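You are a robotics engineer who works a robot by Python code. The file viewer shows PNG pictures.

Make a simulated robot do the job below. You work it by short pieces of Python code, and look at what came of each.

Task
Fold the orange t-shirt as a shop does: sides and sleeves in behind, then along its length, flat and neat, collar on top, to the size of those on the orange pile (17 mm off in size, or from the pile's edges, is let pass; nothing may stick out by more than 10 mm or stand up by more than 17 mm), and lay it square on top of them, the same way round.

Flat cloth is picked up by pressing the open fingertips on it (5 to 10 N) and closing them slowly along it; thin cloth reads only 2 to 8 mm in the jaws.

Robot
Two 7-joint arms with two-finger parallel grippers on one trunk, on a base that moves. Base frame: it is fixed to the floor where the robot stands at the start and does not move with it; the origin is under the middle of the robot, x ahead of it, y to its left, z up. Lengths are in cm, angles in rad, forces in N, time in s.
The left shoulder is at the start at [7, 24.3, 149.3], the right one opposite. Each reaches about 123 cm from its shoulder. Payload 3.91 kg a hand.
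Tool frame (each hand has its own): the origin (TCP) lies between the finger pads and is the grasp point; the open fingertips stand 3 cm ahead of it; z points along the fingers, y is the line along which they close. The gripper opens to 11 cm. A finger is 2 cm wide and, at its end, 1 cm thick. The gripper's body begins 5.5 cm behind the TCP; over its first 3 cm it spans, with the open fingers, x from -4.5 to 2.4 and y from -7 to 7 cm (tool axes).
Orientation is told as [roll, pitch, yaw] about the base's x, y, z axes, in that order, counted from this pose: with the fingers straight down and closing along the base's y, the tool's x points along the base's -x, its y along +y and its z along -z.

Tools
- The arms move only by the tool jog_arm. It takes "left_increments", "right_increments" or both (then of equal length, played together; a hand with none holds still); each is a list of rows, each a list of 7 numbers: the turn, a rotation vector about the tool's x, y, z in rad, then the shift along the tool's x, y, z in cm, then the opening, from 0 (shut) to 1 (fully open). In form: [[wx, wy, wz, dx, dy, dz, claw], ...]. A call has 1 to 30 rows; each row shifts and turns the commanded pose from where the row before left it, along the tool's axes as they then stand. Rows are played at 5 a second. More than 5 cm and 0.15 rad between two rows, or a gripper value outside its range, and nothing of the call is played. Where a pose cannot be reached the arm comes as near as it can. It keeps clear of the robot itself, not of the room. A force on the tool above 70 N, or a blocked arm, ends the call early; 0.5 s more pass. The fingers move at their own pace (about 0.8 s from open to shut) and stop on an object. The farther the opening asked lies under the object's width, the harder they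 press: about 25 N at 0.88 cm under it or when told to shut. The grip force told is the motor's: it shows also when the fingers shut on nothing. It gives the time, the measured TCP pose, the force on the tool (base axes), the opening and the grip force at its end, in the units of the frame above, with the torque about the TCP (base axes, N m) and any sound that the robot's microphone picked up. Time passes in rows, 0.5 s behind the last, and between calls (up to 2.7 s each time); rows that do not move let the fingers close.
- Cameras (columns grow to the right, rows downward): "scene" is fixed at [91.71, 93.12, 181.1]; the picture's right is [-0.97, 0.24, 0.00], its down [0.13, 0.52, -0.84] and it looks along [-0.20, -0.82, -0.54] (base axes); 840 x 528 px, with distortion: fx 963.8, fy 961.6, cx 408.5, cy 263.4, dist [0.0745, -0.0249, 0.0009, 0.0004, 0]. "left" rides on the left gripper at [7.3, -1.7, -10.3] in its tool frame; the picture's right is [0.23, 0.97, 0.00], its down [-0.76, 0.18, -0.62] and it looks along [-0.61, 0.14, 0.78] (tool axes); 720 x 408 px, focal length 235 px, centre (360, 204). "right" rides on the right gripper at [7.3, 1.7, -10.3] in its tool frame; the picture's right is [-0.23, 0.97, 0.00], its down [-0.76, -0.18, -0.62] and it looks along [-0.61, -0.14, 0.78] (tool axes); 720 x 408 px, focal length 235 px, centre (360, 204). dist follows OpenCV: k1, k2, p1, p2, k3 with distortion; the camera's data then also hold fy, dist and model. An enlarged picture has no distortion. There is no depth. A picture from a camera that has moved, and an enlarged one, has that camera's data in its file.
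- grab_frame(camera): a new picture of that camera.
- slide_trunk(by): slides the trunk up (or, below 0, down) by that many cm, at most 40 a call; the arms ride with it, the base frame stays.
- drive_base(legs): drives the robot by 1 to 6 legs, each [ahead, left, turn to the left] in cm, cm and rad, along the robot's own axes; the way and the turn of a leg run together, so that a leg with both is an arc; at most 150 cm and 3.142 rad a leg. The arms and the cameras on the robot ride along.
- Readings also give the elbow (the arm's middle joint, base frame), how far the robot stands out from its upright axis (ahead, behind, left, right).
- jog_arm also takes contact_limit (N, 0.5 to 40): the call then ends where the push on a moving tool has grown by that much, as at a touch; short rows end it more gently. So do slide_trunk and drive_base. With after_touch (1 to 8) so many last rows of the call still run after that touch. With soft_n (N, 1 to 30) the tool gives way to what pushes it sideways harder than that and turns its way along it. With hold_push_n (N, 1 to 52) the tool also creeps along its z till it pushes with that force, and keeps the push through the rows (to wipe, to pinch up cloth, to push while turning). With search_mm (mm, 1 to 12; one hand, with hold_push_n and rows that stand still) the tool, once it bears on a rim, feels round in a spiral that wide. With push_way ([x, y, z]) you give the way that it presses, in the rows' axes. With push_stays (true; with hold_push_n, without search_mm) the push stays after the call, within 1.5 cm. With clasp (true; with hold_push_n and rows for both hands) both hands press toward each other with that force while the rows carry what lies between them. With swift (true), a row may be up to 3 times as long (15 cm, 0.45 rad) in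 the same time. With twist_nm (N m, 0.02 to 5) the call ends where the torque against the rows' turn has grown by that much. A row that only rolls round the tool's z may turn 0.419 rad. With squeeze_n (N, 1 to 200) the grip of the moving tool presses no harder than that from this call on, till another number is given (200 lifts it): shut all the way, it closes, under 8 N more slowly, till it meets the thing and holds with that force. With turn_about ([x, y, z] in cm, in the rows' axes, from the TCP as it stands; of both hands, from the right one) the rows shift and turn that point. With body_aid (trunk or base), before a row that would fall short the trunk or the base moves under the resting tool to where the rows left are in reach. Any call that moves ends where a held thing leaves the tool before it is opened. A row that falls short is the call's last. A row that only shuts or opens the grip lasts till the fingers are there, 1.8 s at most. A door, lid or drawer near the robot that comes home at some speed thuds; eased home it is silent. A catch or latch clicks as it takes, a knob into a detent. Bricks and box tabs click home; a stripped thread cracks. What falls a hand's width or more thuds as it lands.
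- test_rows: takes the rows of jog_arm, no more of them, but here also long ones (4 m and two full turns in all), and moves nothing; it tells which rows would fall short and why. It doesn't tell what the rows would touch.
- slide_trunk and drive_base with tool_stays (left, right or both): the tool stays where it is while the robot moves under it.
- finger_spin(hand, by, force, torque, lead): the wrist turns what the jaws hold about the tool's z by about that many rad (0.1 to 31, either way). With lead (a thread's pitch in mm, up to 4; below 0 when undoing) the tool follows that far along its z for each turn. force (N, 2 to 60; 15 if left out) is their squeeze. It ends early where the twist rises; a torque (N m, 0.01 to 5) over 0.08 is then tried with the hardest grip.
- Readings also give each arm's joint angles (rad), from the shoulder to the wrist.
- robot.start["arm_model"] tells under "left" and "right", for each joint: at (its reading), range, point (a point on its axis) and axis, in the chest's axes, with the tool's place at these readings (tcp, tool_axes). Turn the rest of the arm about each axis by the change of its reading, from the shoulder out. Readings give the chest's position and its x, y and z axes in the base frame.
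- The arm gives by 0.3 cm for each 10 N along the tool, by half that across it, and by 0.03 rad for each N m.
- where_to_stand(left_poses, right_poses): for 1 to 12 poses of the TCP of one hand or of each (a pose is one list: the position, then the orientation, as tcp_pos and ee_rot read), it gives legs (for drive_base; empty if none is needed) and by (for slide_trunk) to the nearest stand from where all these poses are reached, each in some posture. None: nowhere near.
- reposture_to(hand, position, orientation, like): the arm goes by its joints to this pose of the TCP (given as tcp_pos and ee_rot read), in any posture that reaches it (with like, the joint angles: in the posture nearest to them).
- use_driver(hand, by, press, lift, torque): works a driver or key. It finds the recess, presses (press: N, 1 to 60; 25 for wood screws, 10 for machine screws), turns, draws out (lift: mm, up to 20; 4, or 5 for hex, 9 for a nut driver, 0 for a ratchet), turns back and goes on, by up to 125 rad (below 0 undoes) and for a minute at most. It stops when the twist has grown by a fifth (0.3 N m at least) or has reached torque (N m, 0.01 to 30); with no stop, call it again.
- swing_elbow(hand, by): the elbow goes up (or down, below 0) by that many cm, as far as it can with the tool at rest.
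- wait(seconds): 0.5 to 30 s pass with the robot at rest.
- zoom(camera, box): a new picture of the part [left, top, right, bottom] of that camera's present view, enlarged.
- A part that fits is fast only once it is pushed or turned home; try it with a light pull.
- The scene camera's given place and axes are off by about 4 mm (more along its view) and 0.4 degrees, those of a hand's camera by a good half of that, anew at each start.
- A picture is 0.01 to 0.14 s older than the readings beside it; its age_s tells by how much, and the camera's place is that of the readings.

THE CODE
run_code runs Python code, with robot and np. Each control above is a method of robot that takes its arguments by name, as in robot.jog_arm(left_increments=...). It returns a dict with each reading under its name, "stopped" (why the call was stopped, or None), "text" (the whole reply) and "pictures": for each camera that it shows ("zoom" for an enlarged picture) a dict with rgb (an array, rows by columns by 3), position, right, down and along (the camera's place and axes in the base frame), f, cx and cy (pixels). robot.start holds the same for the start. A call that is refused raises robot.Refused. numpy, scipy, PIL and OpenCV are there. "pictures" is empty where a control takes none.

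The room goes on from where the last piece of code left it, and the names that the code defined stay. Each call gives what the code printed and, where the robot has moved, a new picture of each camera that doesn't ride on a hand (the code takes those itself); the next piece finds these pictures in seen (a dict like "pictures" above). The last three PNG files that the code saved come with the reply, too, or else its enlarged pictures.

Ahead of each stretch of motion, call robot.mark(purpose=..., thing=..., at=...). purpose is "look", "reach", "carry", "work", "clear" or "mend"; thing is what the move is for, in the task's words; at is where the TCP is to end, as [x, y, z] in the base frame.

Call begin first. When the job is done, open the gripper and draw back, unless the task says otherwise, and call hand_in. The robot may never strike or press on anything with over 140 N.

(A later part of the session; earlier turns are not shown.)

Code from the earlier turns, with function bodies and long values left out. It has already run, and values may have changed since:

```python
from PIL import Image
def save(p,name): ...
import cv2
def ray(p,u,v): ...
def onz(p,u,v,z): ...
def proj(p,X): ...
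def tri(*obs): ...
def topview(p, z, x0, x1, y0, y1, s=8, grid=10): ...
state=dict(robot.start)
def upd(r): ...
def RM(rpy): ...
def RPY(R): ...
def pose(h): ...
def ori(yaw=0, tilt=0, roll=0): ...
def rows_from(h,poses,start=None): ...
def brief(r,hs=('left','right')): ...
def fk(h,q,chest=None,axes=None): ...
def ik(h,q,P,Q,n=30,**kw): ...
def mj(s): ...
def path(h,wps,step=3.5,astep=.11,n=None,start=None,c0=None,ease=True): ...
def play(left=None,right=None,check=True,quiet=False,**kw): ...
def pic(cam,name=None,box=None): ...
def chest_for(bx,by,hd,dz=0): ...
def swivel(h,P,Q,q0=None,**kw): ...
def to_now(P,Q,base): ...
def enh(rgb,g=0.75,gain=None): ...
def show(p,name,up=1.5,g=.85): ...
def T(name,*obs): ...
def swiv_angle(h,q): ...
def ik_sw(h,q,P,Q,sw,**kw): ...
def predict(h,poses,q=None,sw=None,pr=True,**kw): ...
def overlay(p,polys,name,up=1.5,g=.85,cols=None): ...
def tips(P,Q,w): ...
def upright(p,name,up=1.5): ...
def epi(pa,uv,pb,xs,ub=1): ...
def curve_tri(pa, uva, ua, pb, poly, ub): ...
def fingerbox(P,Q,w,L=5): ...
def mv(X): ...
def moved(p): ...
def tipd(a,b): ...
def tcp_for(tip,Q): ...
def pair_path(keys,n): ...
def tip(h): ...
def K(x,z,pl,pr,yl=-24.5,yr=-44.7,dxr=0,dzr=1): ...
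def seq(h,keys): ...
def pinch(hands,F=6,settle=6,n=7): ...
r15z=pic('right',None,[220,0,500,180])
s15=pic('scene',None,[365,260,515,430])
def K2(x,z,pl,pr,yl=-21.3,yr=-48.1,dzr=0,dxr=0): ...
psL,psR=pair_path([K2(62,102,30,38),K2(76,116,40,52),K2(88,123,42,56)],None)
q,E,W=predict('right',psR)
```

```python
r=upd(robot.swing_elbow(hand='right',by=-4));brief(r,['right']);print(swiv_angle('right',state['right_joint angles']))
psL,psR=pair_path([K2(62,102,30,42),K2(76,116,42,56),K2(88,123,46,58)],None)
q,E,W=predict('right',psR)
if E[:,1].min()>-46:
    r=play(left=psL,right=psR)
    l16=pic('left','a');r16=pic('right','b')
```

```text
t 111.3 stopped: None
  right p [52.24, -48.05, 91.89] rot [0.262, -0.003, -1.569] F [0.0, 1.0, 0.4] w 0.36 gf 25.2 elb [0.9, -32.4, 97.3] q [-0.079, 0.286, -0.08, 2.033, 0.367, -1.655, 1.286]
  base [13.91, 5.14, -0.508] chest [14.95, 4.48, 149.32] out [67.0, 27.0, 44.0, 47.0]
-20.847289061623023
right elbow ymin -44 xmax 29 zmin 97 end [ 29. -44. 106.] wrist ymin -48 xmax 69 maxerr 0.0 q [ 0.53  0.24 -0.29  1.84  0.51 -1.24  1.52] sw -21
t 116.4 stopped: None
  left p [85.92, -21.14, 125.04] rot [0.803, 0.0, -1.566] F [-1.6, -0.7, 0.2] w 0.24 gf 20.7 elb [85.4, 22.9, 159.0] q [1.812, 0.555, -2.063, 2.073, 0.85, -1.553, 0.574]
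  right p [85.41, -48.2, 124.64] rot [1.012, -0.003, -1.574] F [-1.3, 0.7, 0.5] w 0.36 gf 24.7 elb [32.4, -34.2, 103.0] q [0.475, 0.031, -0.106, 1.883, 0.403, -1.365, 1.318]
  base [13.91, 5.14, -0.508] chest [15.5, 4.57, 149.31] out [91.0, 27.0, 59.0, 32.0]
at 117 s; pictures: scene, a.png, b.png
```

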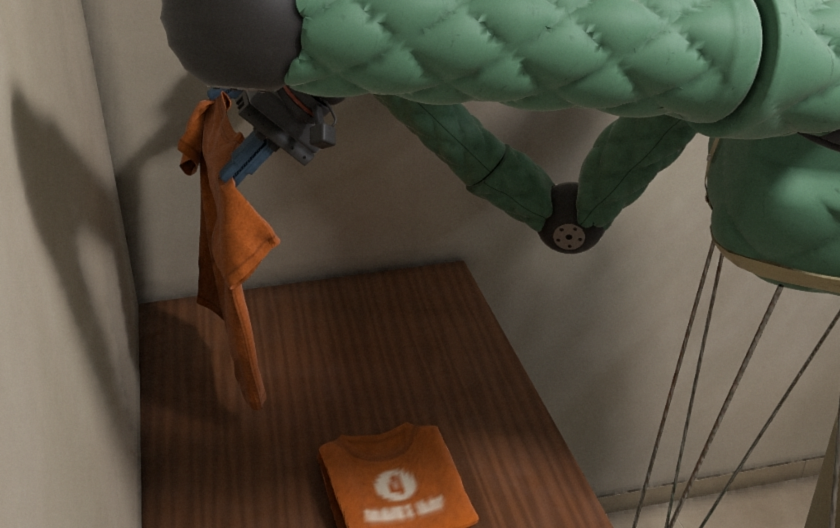

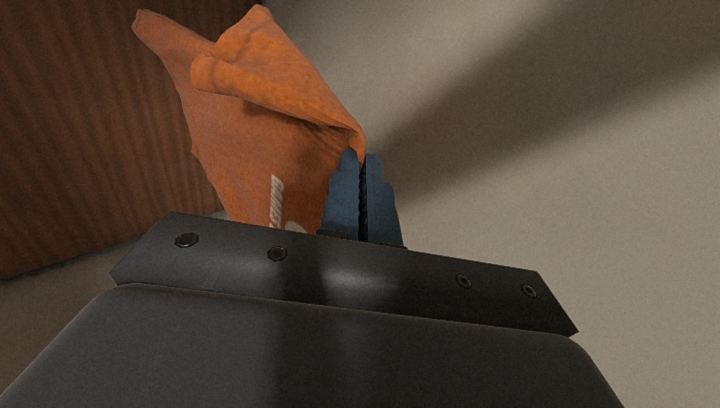

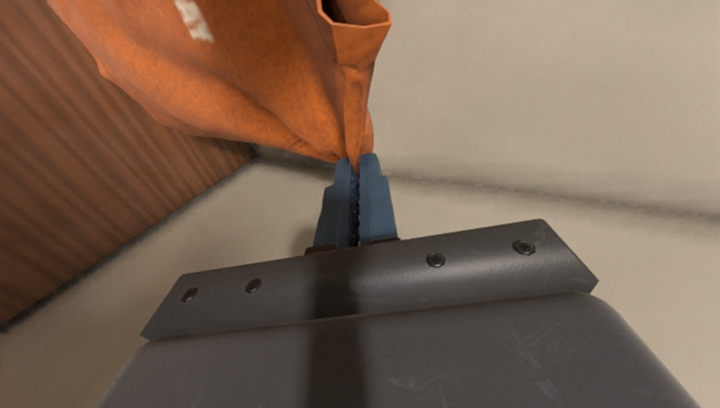

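```python
s16=pic('scene',None,[130,80,330,300]);show(s16,'a',1.5)
s17=pic('scene',None,[130,240,330,420]);show(s17,'b',1.3)
sc=pic('scene');l16=pic('left')
T('hem L',(sc,257,407),(l16,137,12))
for uv,y in (((257,407),-20),((199,302),-49)):
    o,d=ray(sc,*uv);print((o+d*(y-o[1])/d[1]).round(1))
```

```text
hem L [ 86.6 -19.8  84.7] [0.71 0.71]
[ 87.3 -20.   84.9]
[ 94.  -49.   85.7]
at 118 s; pictures: a.png, b.png
```

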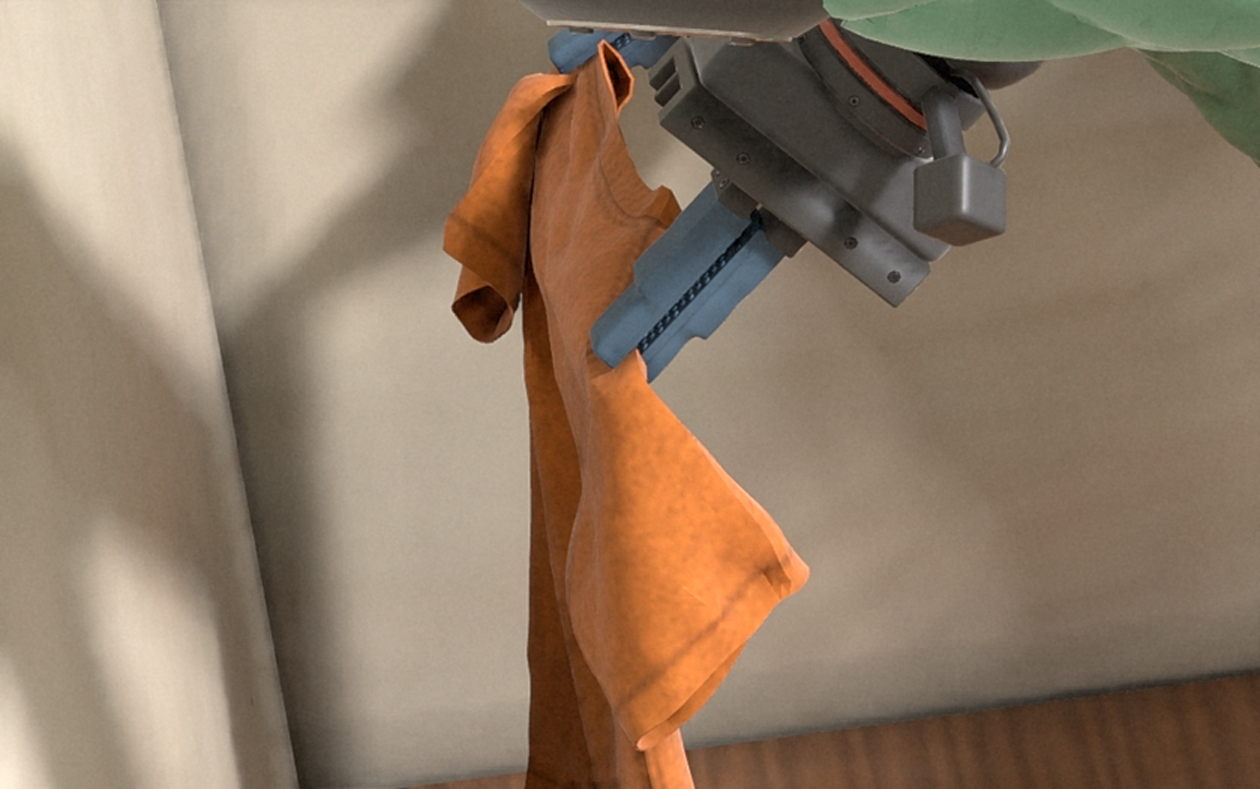

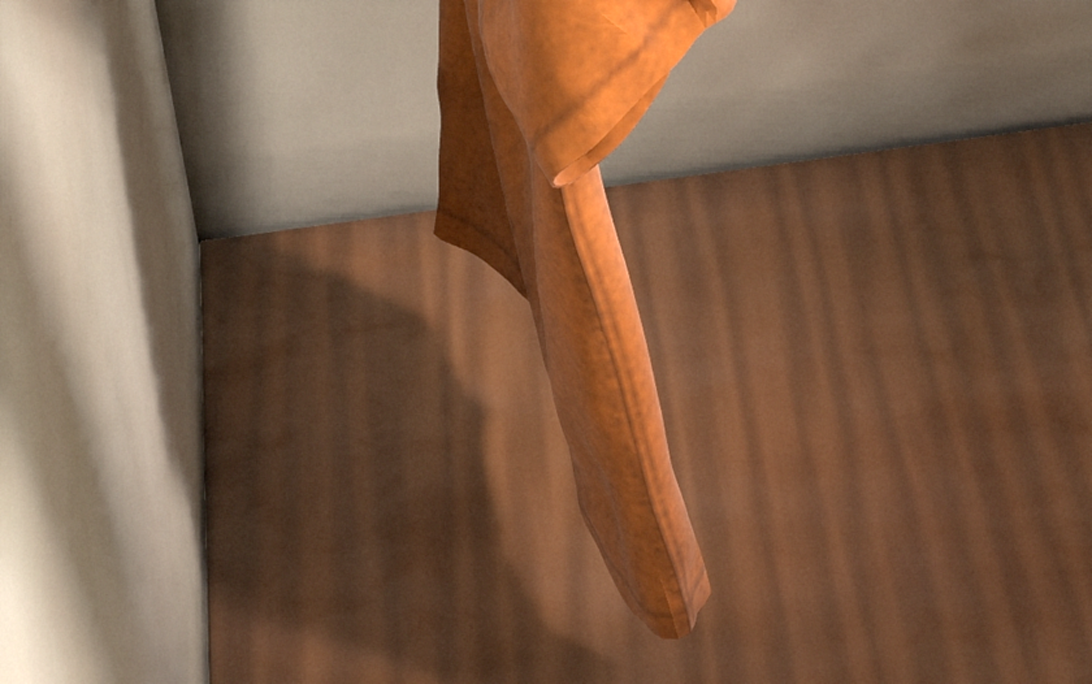

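```python
psL,psR=pair_path([K2(87.5,118,46,56),K2(81,109,44,52),K2(66,96,38,42),K2(57,90,34,36)],None)
print(len(psL));q,E,W=predict('right',psR)
robot.mark(purpose='carry',thing='lay the orange t-shirt face down',at=[48.5,-22,84])
if E[:,1].min()>-46:
    r=play(left=psL,right=psR)
    l17=pic('left','a');r17=pic('right','b');s17=pic('scene',None,[215,270,515,450]);show(s17,'c',1.3)
```

```text
18
right elbow ymin -34 xmax 32 zmin 95 end [  5. -20.  95.] wrist ymin -48 xmax 69 maxerr 0.0 q [-0.13  0.04  0.14  2.02  0.42 -1.37  0.98] sw -5
t 122.1 stopped: None
  left p [55.26, -21.34, 92.54] rot [0.595, 0.0, -1.574] F [-1.4, -0.7, 0.0] w 0.24 gf 20.8 elb [80.0, 6.0, 130.9] q [1.258, 0.211, -2.19, 2.037, 0.621, -1.667, 1.049]
  right p [55.23, -48.02, 92.29] rot [0.635, 0.003, -1.573] F [-0.1, 0.5, 0.6] w 0.36 gf 25.1 elb [-1.3, -28.1, 96.7] q [-0.154, 0.23, -0.005, 2.039, 0.476, -1.278, 1.18]
  base [13.91, 5.14, -0.508] chest [14.89, 4.48, 149.24] out [68.0, 27.0, 41.0, 44.0]
at 123 s; pictures: scene, a.png, b.png, c.png
```

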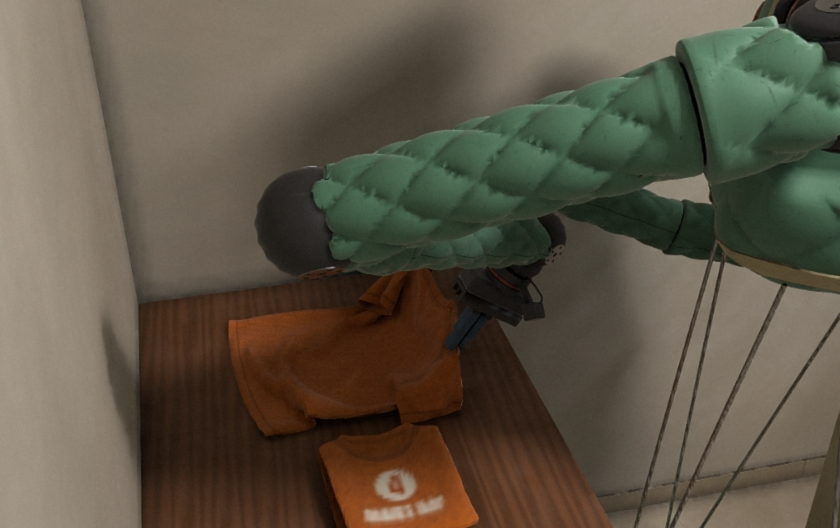

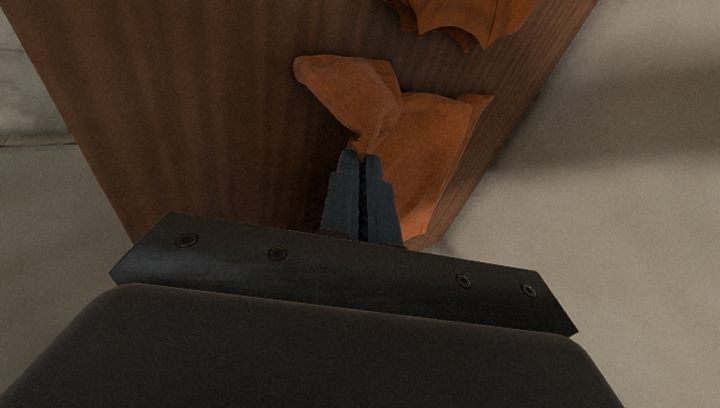

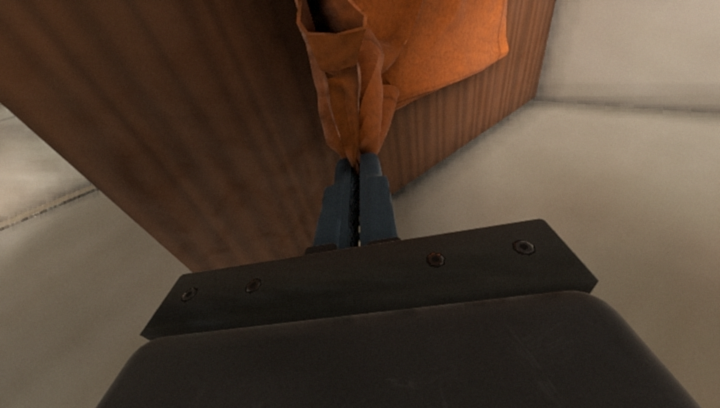

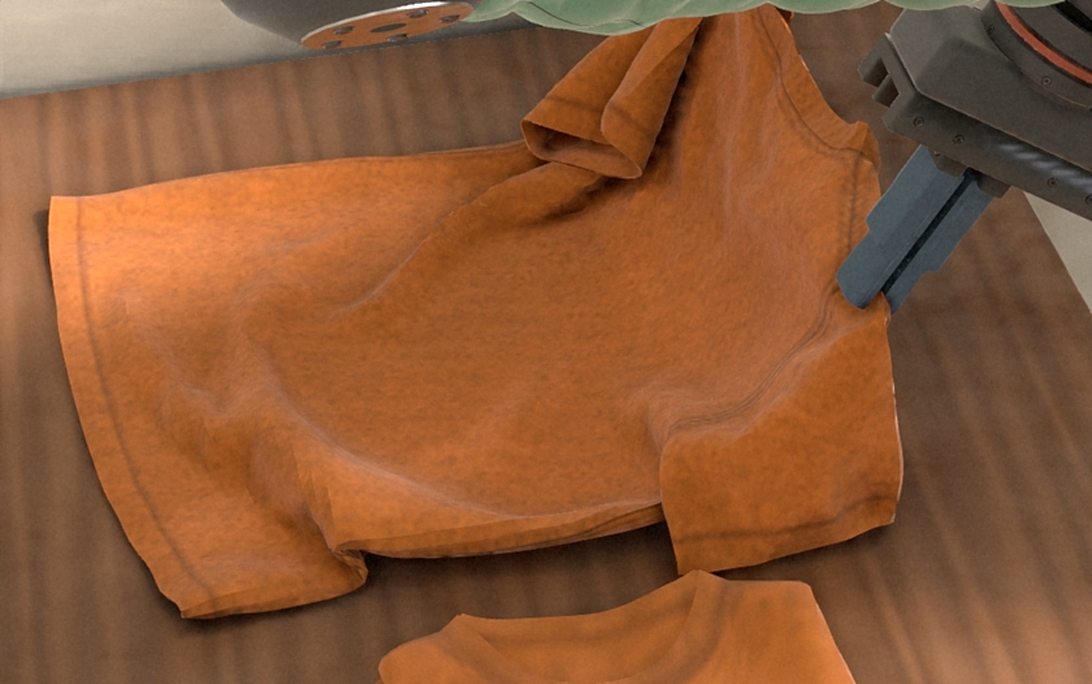

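```python
psL,psR=pair_path([K2(52,86,32,33,-21.8,-48.6),K2(47.5,81.6,30,30,-22.2,-49.0)],7)
q,E,W=predict('right',psR)
r=play(left=psL,right=psR)
l17=pic('left','a');r17=pic('right','b');s17=pic('scene',None,[215,270,515,450]);show(s17,'c',1.3)
```

```text
right elbow ymin -28 xmax -1 zmin 97 end [ -6. -23.  97.] wrist ymin -49 xmax 43 maxerr 0.0 q [-0.28  0.17  0.12  1.98  0.48 -1.27  1.  ] sw -18
t 124.6 stopped: None
  left p [45.94, -22.16, 84.26] rot [0.525, 0.002, -1.573] F [-1.4, -0.5, 0.1] w 0.24 gf 20.9 elb [74.3, 2.4, 122.5] q [1.093, 0.099, -2.22, 1.916, 0.579, -1.646, 1.11]
  right p [45.96, -49.01, 84.3] rot [0.522, 0.002, -1.569] F [-0.1, 0.8, 0.9] w 0.36 gf 25.1 elb [-9.0, -27.0, 98.6] q [-0.297, 0.281, 0.038, 1.997, 0.503, -1.215, 1.117]
  base [13.91, 5.14, -0.508] chest [14.67, 4.44, 149.28] out [64.0, 27.0, 35.0, 47.0]
at 125 s; pictures: scene, a.png, b.png, c.png
```

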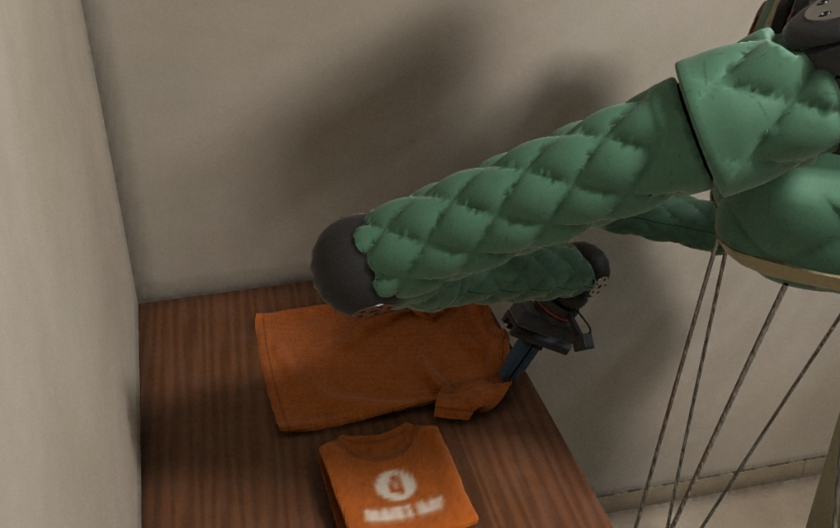

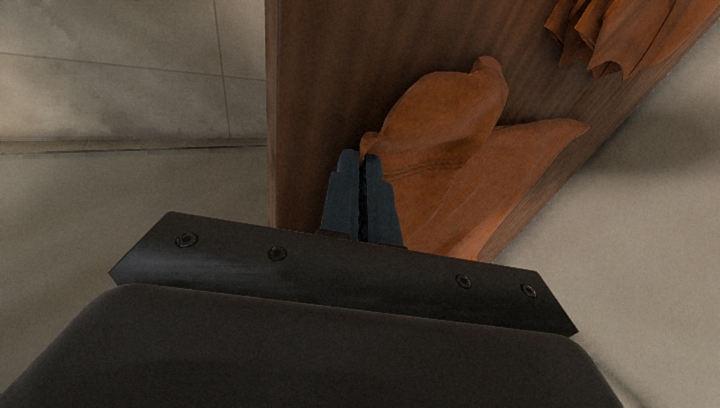

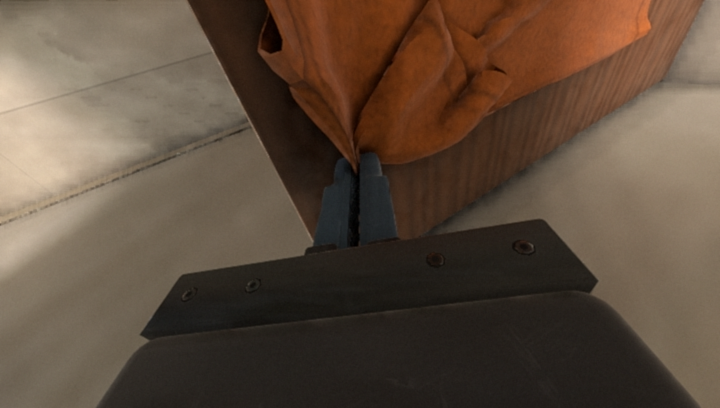

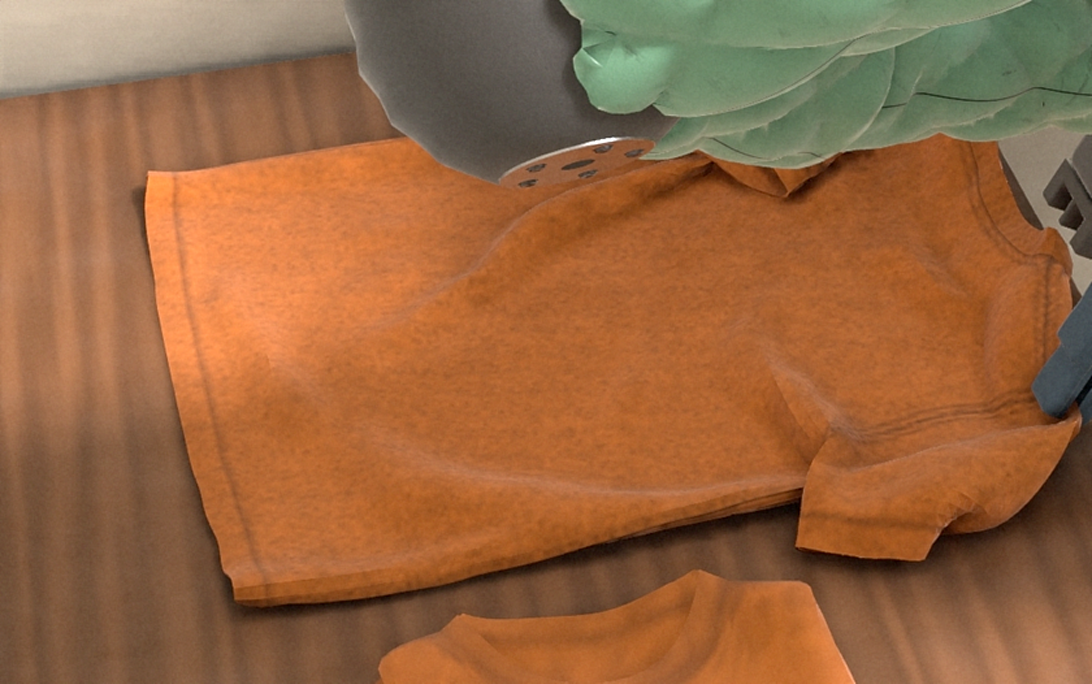

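```python
robot.mark(purpose='clear',thing='orange t-shirt',at=[53,-17,97])
psL=seq('left',[([47.3,-22.2,81.2],None,0,1),(None,None,.22,2),([45.2,-22.2,84],None,.3,2),([48,-20,90],ori(-90,0,15),.45,3),([54,-17,95],ori(-90,0,5),.6,3)])
psR=seq('right',[([47.3,-49,81.2],None,0,1),(None,None,.22,2),([45.2,-49,84],None,.3,2),([48,-47.5,89],ori(-90,0,20),.45,3),([56,-46,93],ori(-90,0,14),.6,3)])
q,E,W=predict('right',psR)
r=play(left=psL,right=psR)
l18=pic('left','a');r18=pic('right','b');s18=pic('scene',None,[235,260,535,440]);show(s18,'c',1.3)
```

```text
right elbow ymin -38 xmax 4 zmin 98 end [  4. -38.  99.] wrist ymin -49 xmax 51 maxerr 0.0 q [ 0.03  0.36 -0.21  2.03  0.42 -1.72  1.44] sw -26
t 137.9 stopped: None
  left p [53.93, -16.93, 97.87] rot [0.087, -0.005, -1.569] F [-0.6, -0.1, 0.1] w 6.6 gf 0.0 elb [83.6, 18.4, 133.4] q [1.279, 0.459, -2.025, 2.187, 0.925, -1.342, 0.831]
  right p [55.44, -46.01, 95.83] rot [0.243, 0.0, -1.571] F [0.1, -0.1, 0.8] w 6.65 gf 0.1 elb [5.0, -33.2, 97.0] q [-0.002, 0.267, -0.131, 2.058, 0.347, -1.759, 1.346]
  base [13.91, 5.14, -0.508] chest [15.08, 4.6, 149.27] out [66.0, 27.0, 54.0, 46.0]
at 138 s; pictures: scene, a.png, b.png, c.png
```

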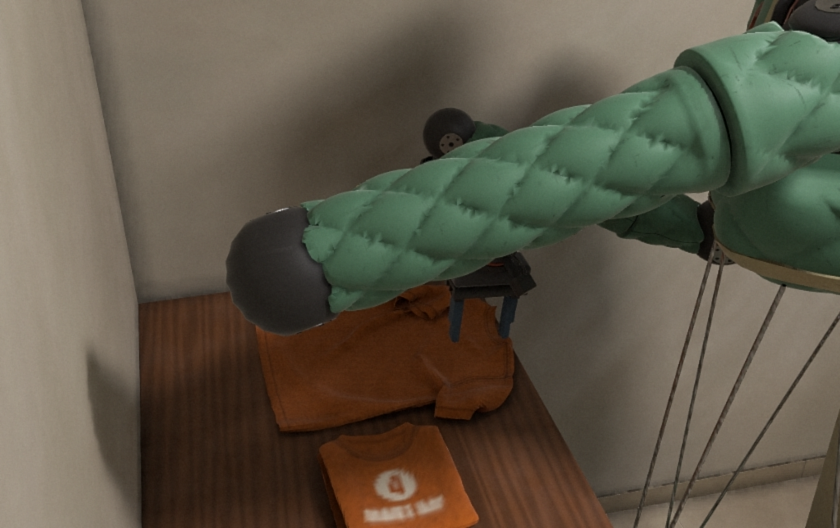

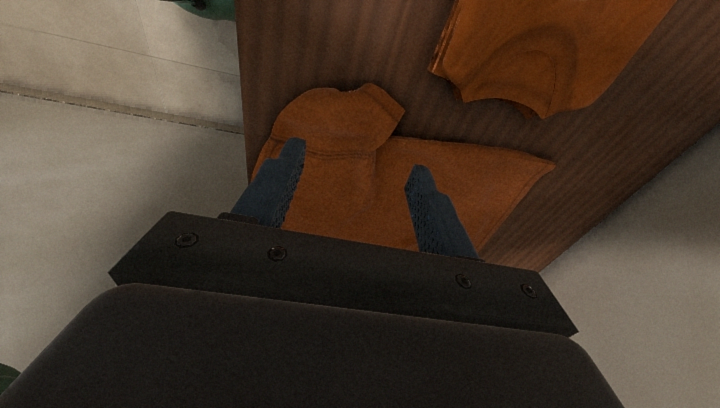

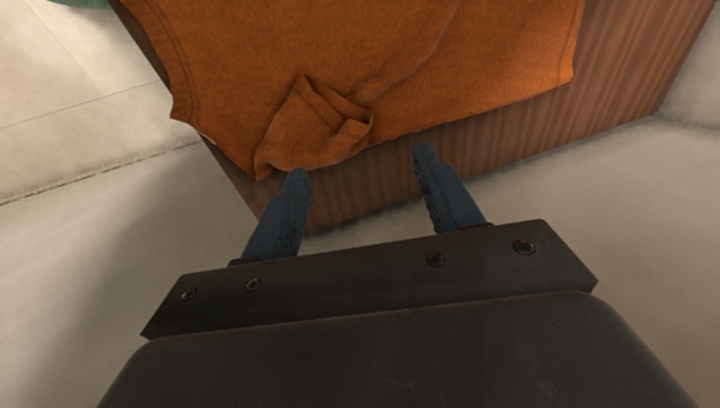

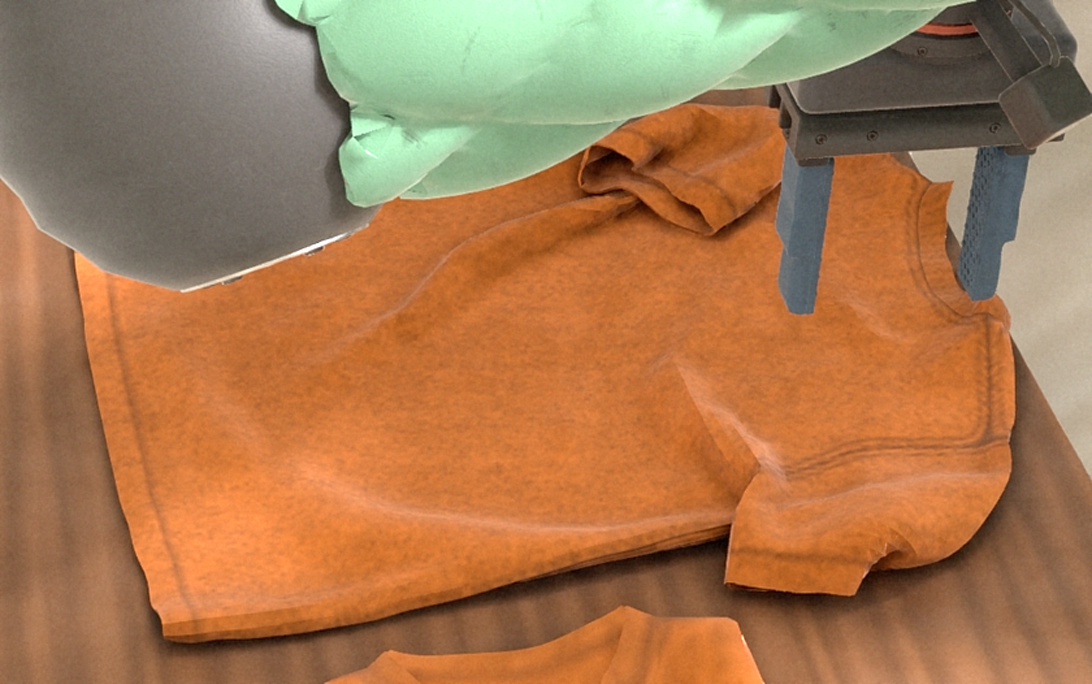

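```python
r18z=pic('right',None,[230,55,410,195]);show(r18z,'a',1.7)
l18z=pic('left',None,[245,70,435,190]);show(l18z,'b',1.7)
A=topview(l18,80.6,40,92,-62,-8,s=16,grid=0);B=topview(r18,80.6,40,92,-62,-8,s=16,grid=0);C=topview(s18,80.6,40,92,-62,-8,s=16,grid=0)
def addgrid(im,x0,x1,y0,y1,s,grid):
    im=np.ascontiguousarray(im);ov=im.copy();H,W=im.shape[:2]
    for x in np.arange(np.ceil(x0/grid)*grid,x1,grid): cv2.line(ov,(0,int((x1-x)*s)),(W,int((x1-x)*s)),(0,255,255),1)
    for y in np.arange(np.ceil(y0/grid)*grid,y1,grid): cv2.line(ov,(int((y1-y)*s),0),(int((y1-y)*s),H),(0,255,255),1)
    im=cv2.addWeighted(ov,.25,im,.75,0)
    for x in np.arange(np.ceil(x0/grid)*grid,x1,grid): cv2.putText(im,'%g'%x,(2,int((x1-x)*s)-2),0,.45,(255,255,255),1)
    for y in np.arange(np.ceil(y0/grid)*grid,y1,grid): cv2.putText(im,'%g'%y,(int((y1-y)*s)+2,12),0,.45,(255,255,255),1)
    return im
M=enh(C).copy();M[:,int(31*16):]=enh(B)[:,int(31*16):]
Image.fromarray(addgrid(M,40,92,-62,-8,16,2)).save('c.png')
```

```text
at 138 s; pictures: a.png, b.png, c.png
```

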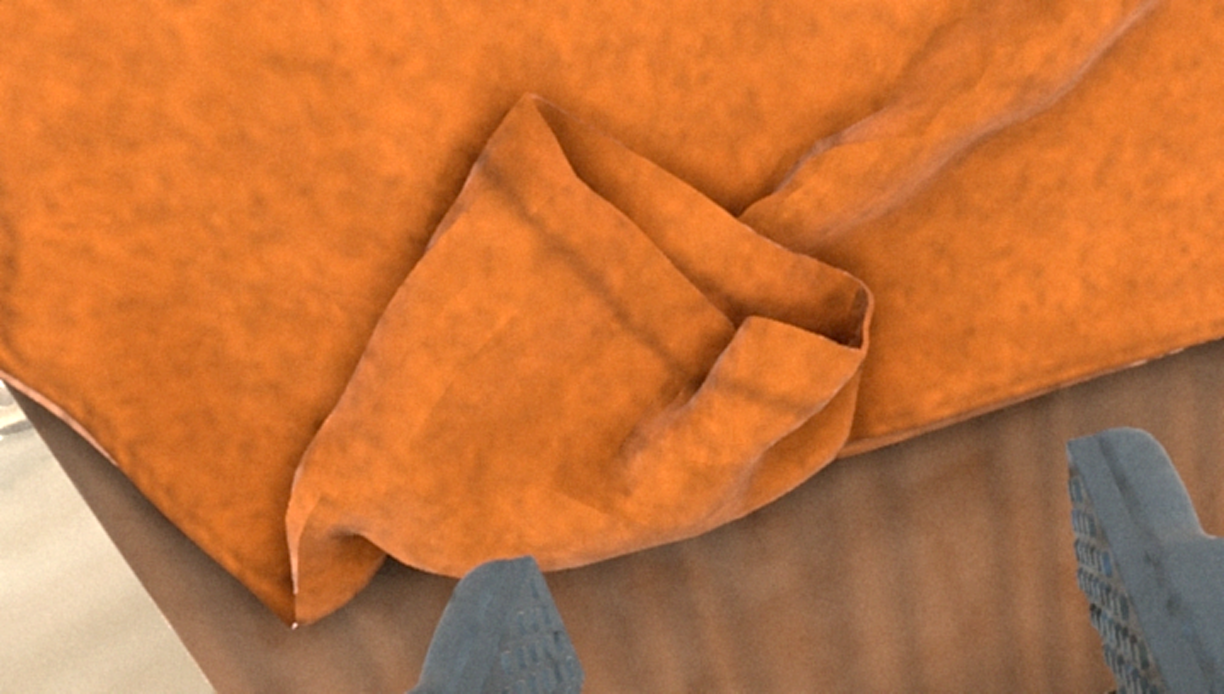

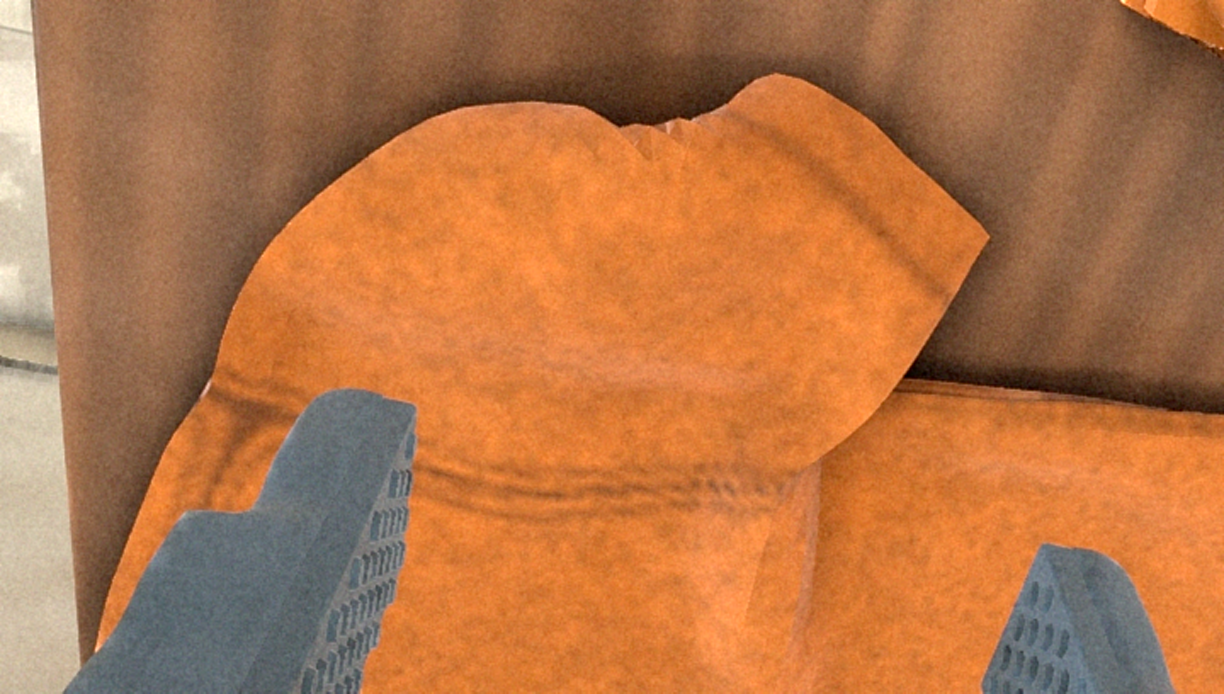

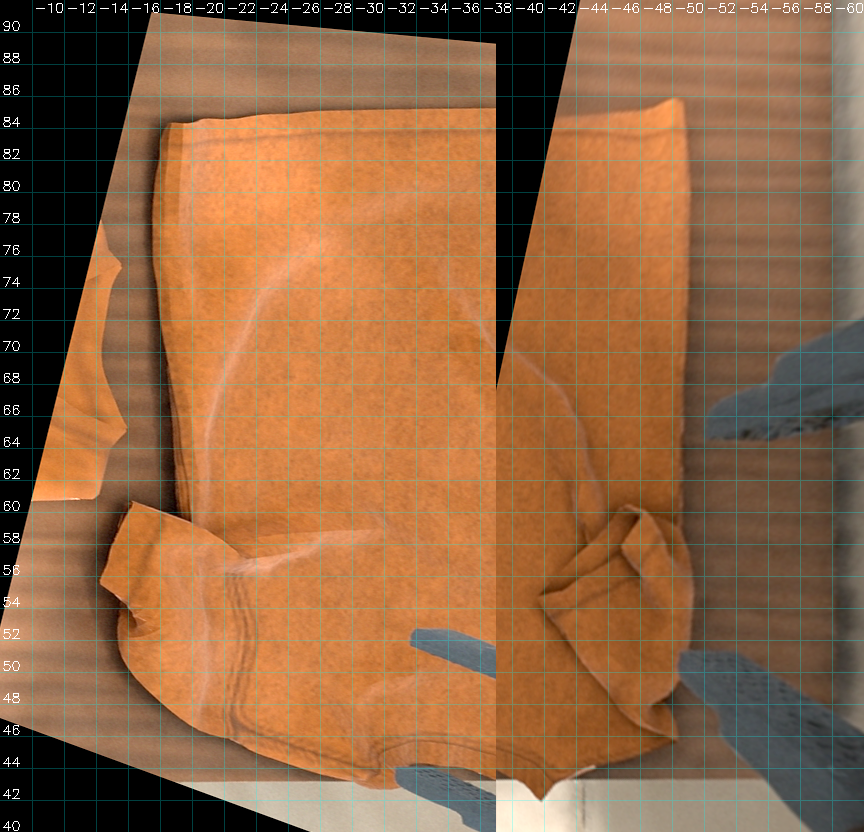

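```python
s19=pic('scene',None,[420,365,520,430]);show(s19,'a',1.4)
s20=pic('scene',None,[380,275,470,330]);show(s20,'b',1.4)
```

```text
at 138 s; pictures: a.png, b.png
```

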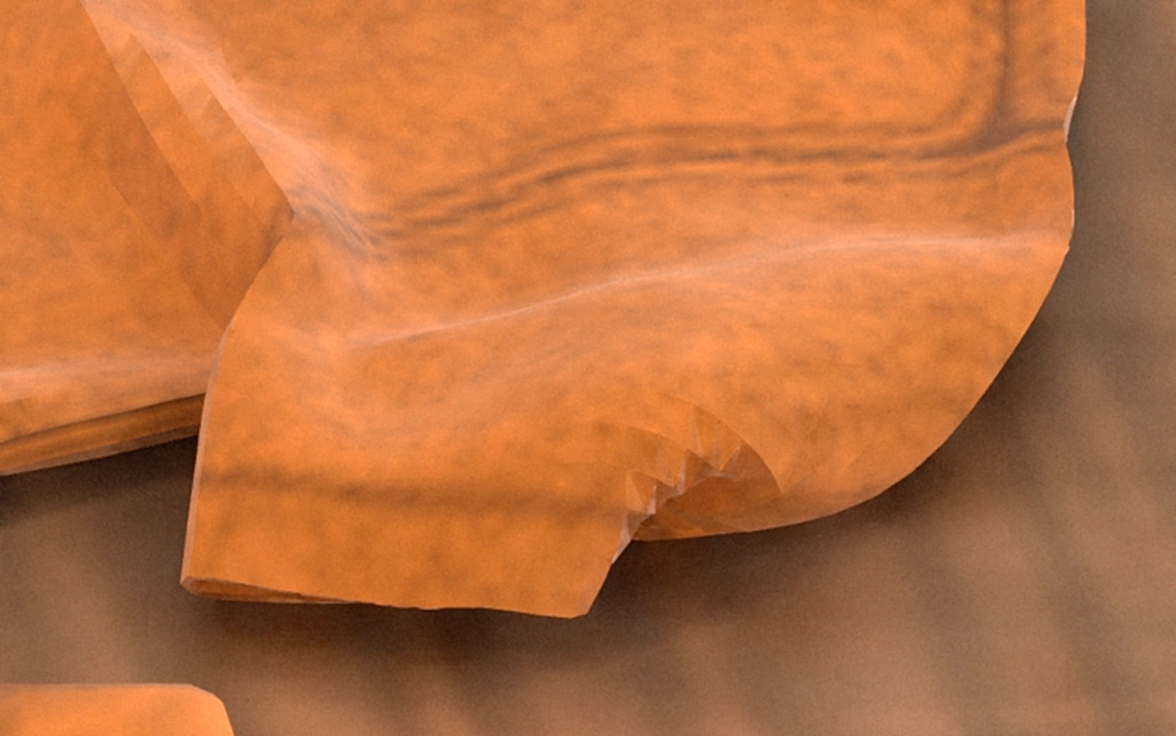

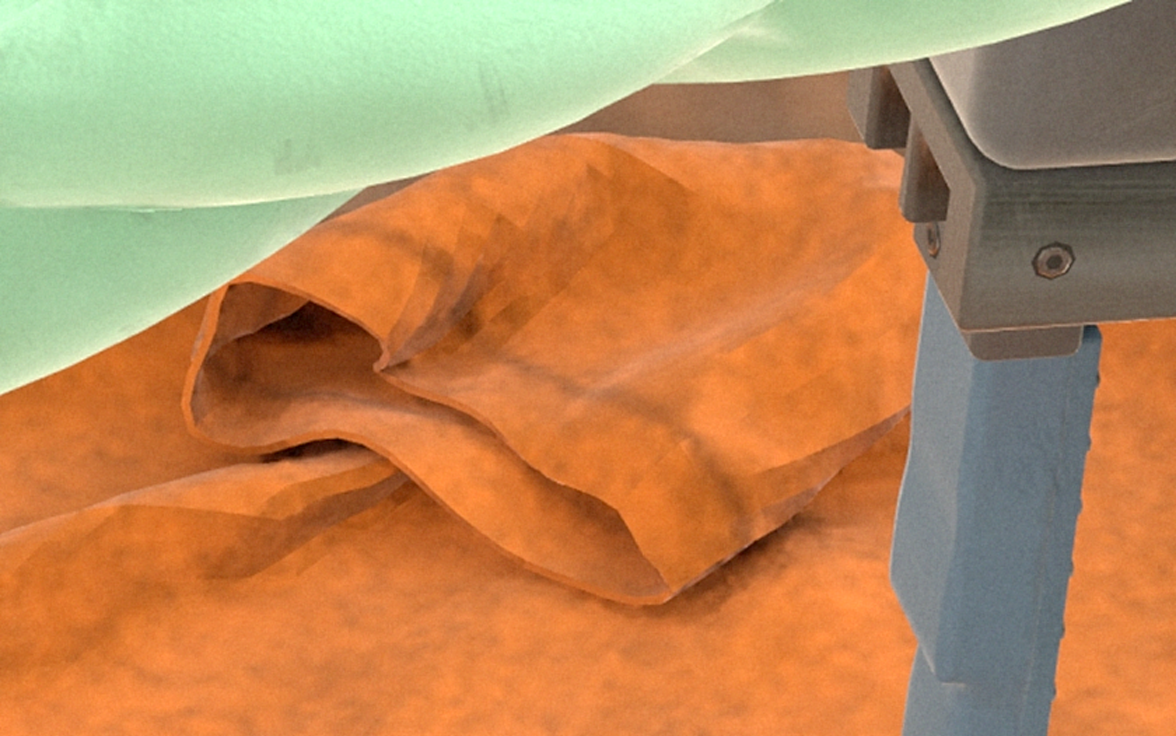

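```python
T('B cuff low',(l18z,989/1.7,237/1.7),(s19,183/1.4,580/1.4))
T('B cuff fold',(l18z,776/1.7,74/1.7),(s19,585/1.4,615/1.4))
T('B kink',(l18z,650/1.7,130/1.7),(s19,690/1.4,480/1.4))
T('B shoulder',(l18z,211/1.7,383/1.7),(s19,1067/1.4,130/1.4))
T('B pit',(l18z,820/1.7,463/1.7),(s19,295/1.4,215/1.4))
T('A top',(r18z,530/1.7,95/1.7),(s20,668/1.4,598/1.4))
T('A low',(r18z,868/1.7,288/1.7),(s20,190/1.4,430/1.4))
T('A low up',(r18z,862/1.7,348/1.7),(s20,230/1.4,285/1.4))
T('hem L',(l18,556,164),(s18,165/1.3,637/1.3))
print(onz(r18,573,79,80.6),onz(r18z,295/1.7,627/1.7,80.8),onz(r18,171,118,80.6))
for P,Q in (([83,-47.5,80.3],ori(0,0)),([83,-47.5,80.3],ori(0,0,-15)),([83,-47.5,80.3],ori(-180,0,0)),([83,-38,80.3],ori(0,0,10)),([83,-18,80.3],ori(0,0,0))):
    print(P,robot.test_rows(left_increments=rows_from('left',[(tcp_for(np.array(P)+[0,0,8],Q),Q,1),(tcp_for(P,Q),Q,1)]))['text'])
```

```text
B cuff low [ 60.8 -16.6  80.5] [0.25 0.25]
B cuff fold [ 55.7 -14.6  80.5] [0.33 0.33]
B kink [ 53.7 -16.   81.2] [0.18 0.18]
B shoulder [ 45.8 -22.9  80.4] [0.22 0.22]
B pit [ 58.  -20.8  83. ] [0.27 0.27]
A top [ 54.5 -41.7  80.1] [0.2 0.2]
A low [ 60.1 -46.9  80.4] [0.34 0.34]
A low up [ 59.4 -47.5  82.3] [0.29 0.29]
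hem L [ 84.4 -18.8  80.9] [0.44 0.44]
[ 86.09618321 -50.62163144  80.6       ] [ 45.74031876 -50.33069874  80.8       ] [ 42.00107736 -41.89940827  80.6       ]
[83, -47.5, 80.3] every row is in reach
[83, -47.5, 80.3] every row is in reach
[83, -47.5, 80.3] every row is in reach
[83, -38, 80.3] every row is in reach
[83, -18, 80.3] every row is in reach
at 138 s; pictures: scene
```

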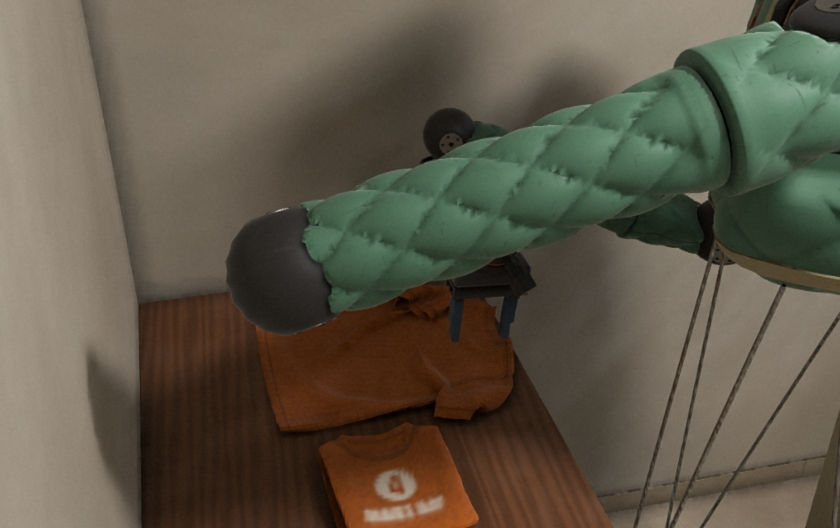

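```python
QL=ori(-90,0,0);QR=ori(44,0,0)
tL=np.array([60.3,-17.2,82.3]);tR=np.array([52.7,-43.7,82.6])
n=18
psL=seq('left',[(tL+[0,0,5],QL,.36,12),(tL,QL,.34,6)]);psR=seq('right',[([53.5,-44,88],ori(36,8,0),.36,15),(tR,QR,.34,3)])
q,E,W=predict('right',psR);predict('left',psL)
robot.mark(purpose='reach',thing='sleeves of the orange t-shirt',at=list(psR[-1][0]))
if E[:,1].min()>-46:
    r=play(left=psL,right=psR)
    l19=pic('left',None,[200,60,520,241]);overlay(l19,tips(tcp_for([60.3,-17.2,80.3],QL),QL,3.7),'a')
    r19=pic('right',None,[200,60,520,241]);overlay(r19,tips(tcp_for([52.7,-43.7,80.7],QR),QR,3.7),'b')
```

```text
right elbow ymin -33 xmax 5 zmin 97 end [  5. -32.  97.] wrist ymin -47 xmax 53 maxerr 0.0 q [-0.02  0.25 -0.21  1.88  0.25 -1.8  -1.  ] sw -19
left elbow ymin 19 xmax 84 zmin 127 end [ 82.  22. 127.] wrist ymin -17 xmax 60 maxerr 0.0 q [ 1.13  0.5  -2.    1.9   0.94 -1.15  0.56] sw 95
t 141.1 stopped: stopped in row 14 (right hand): the arm was blocked; the commanded pose is now the measured one
  left p [60.27, -17.19, 89.76] rot [-0.009, -0.002, -1.569] F [-0.3, 0.0, 0.2] w 3.91 gf 0.1 elb [83.1, 21.7, 131.1] q [1.223, 0.513, -2.037, 1.99, 0.988, -1.152, 0.614]
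  right p [53.45, -44.09, 91.46] rot [0.054, -0.155, 0.255] F [-0.4, 0.3, 0.0] w 4.13 gf 0.1 elb [0.8, -53.2, 107.6] q [0.155, 0.698, -0.572, 2.0, 0.73, -1.534, -0.056]
  base [13.9, 5.17, -0.508] chest [15.06, 4.72, 149.19] out [64.0, 27.0, 57.0, 67.0]
at 141 s; hardest press of base, trunk or arm so far: 52 N; pictures: scene, a.png, b.png
```

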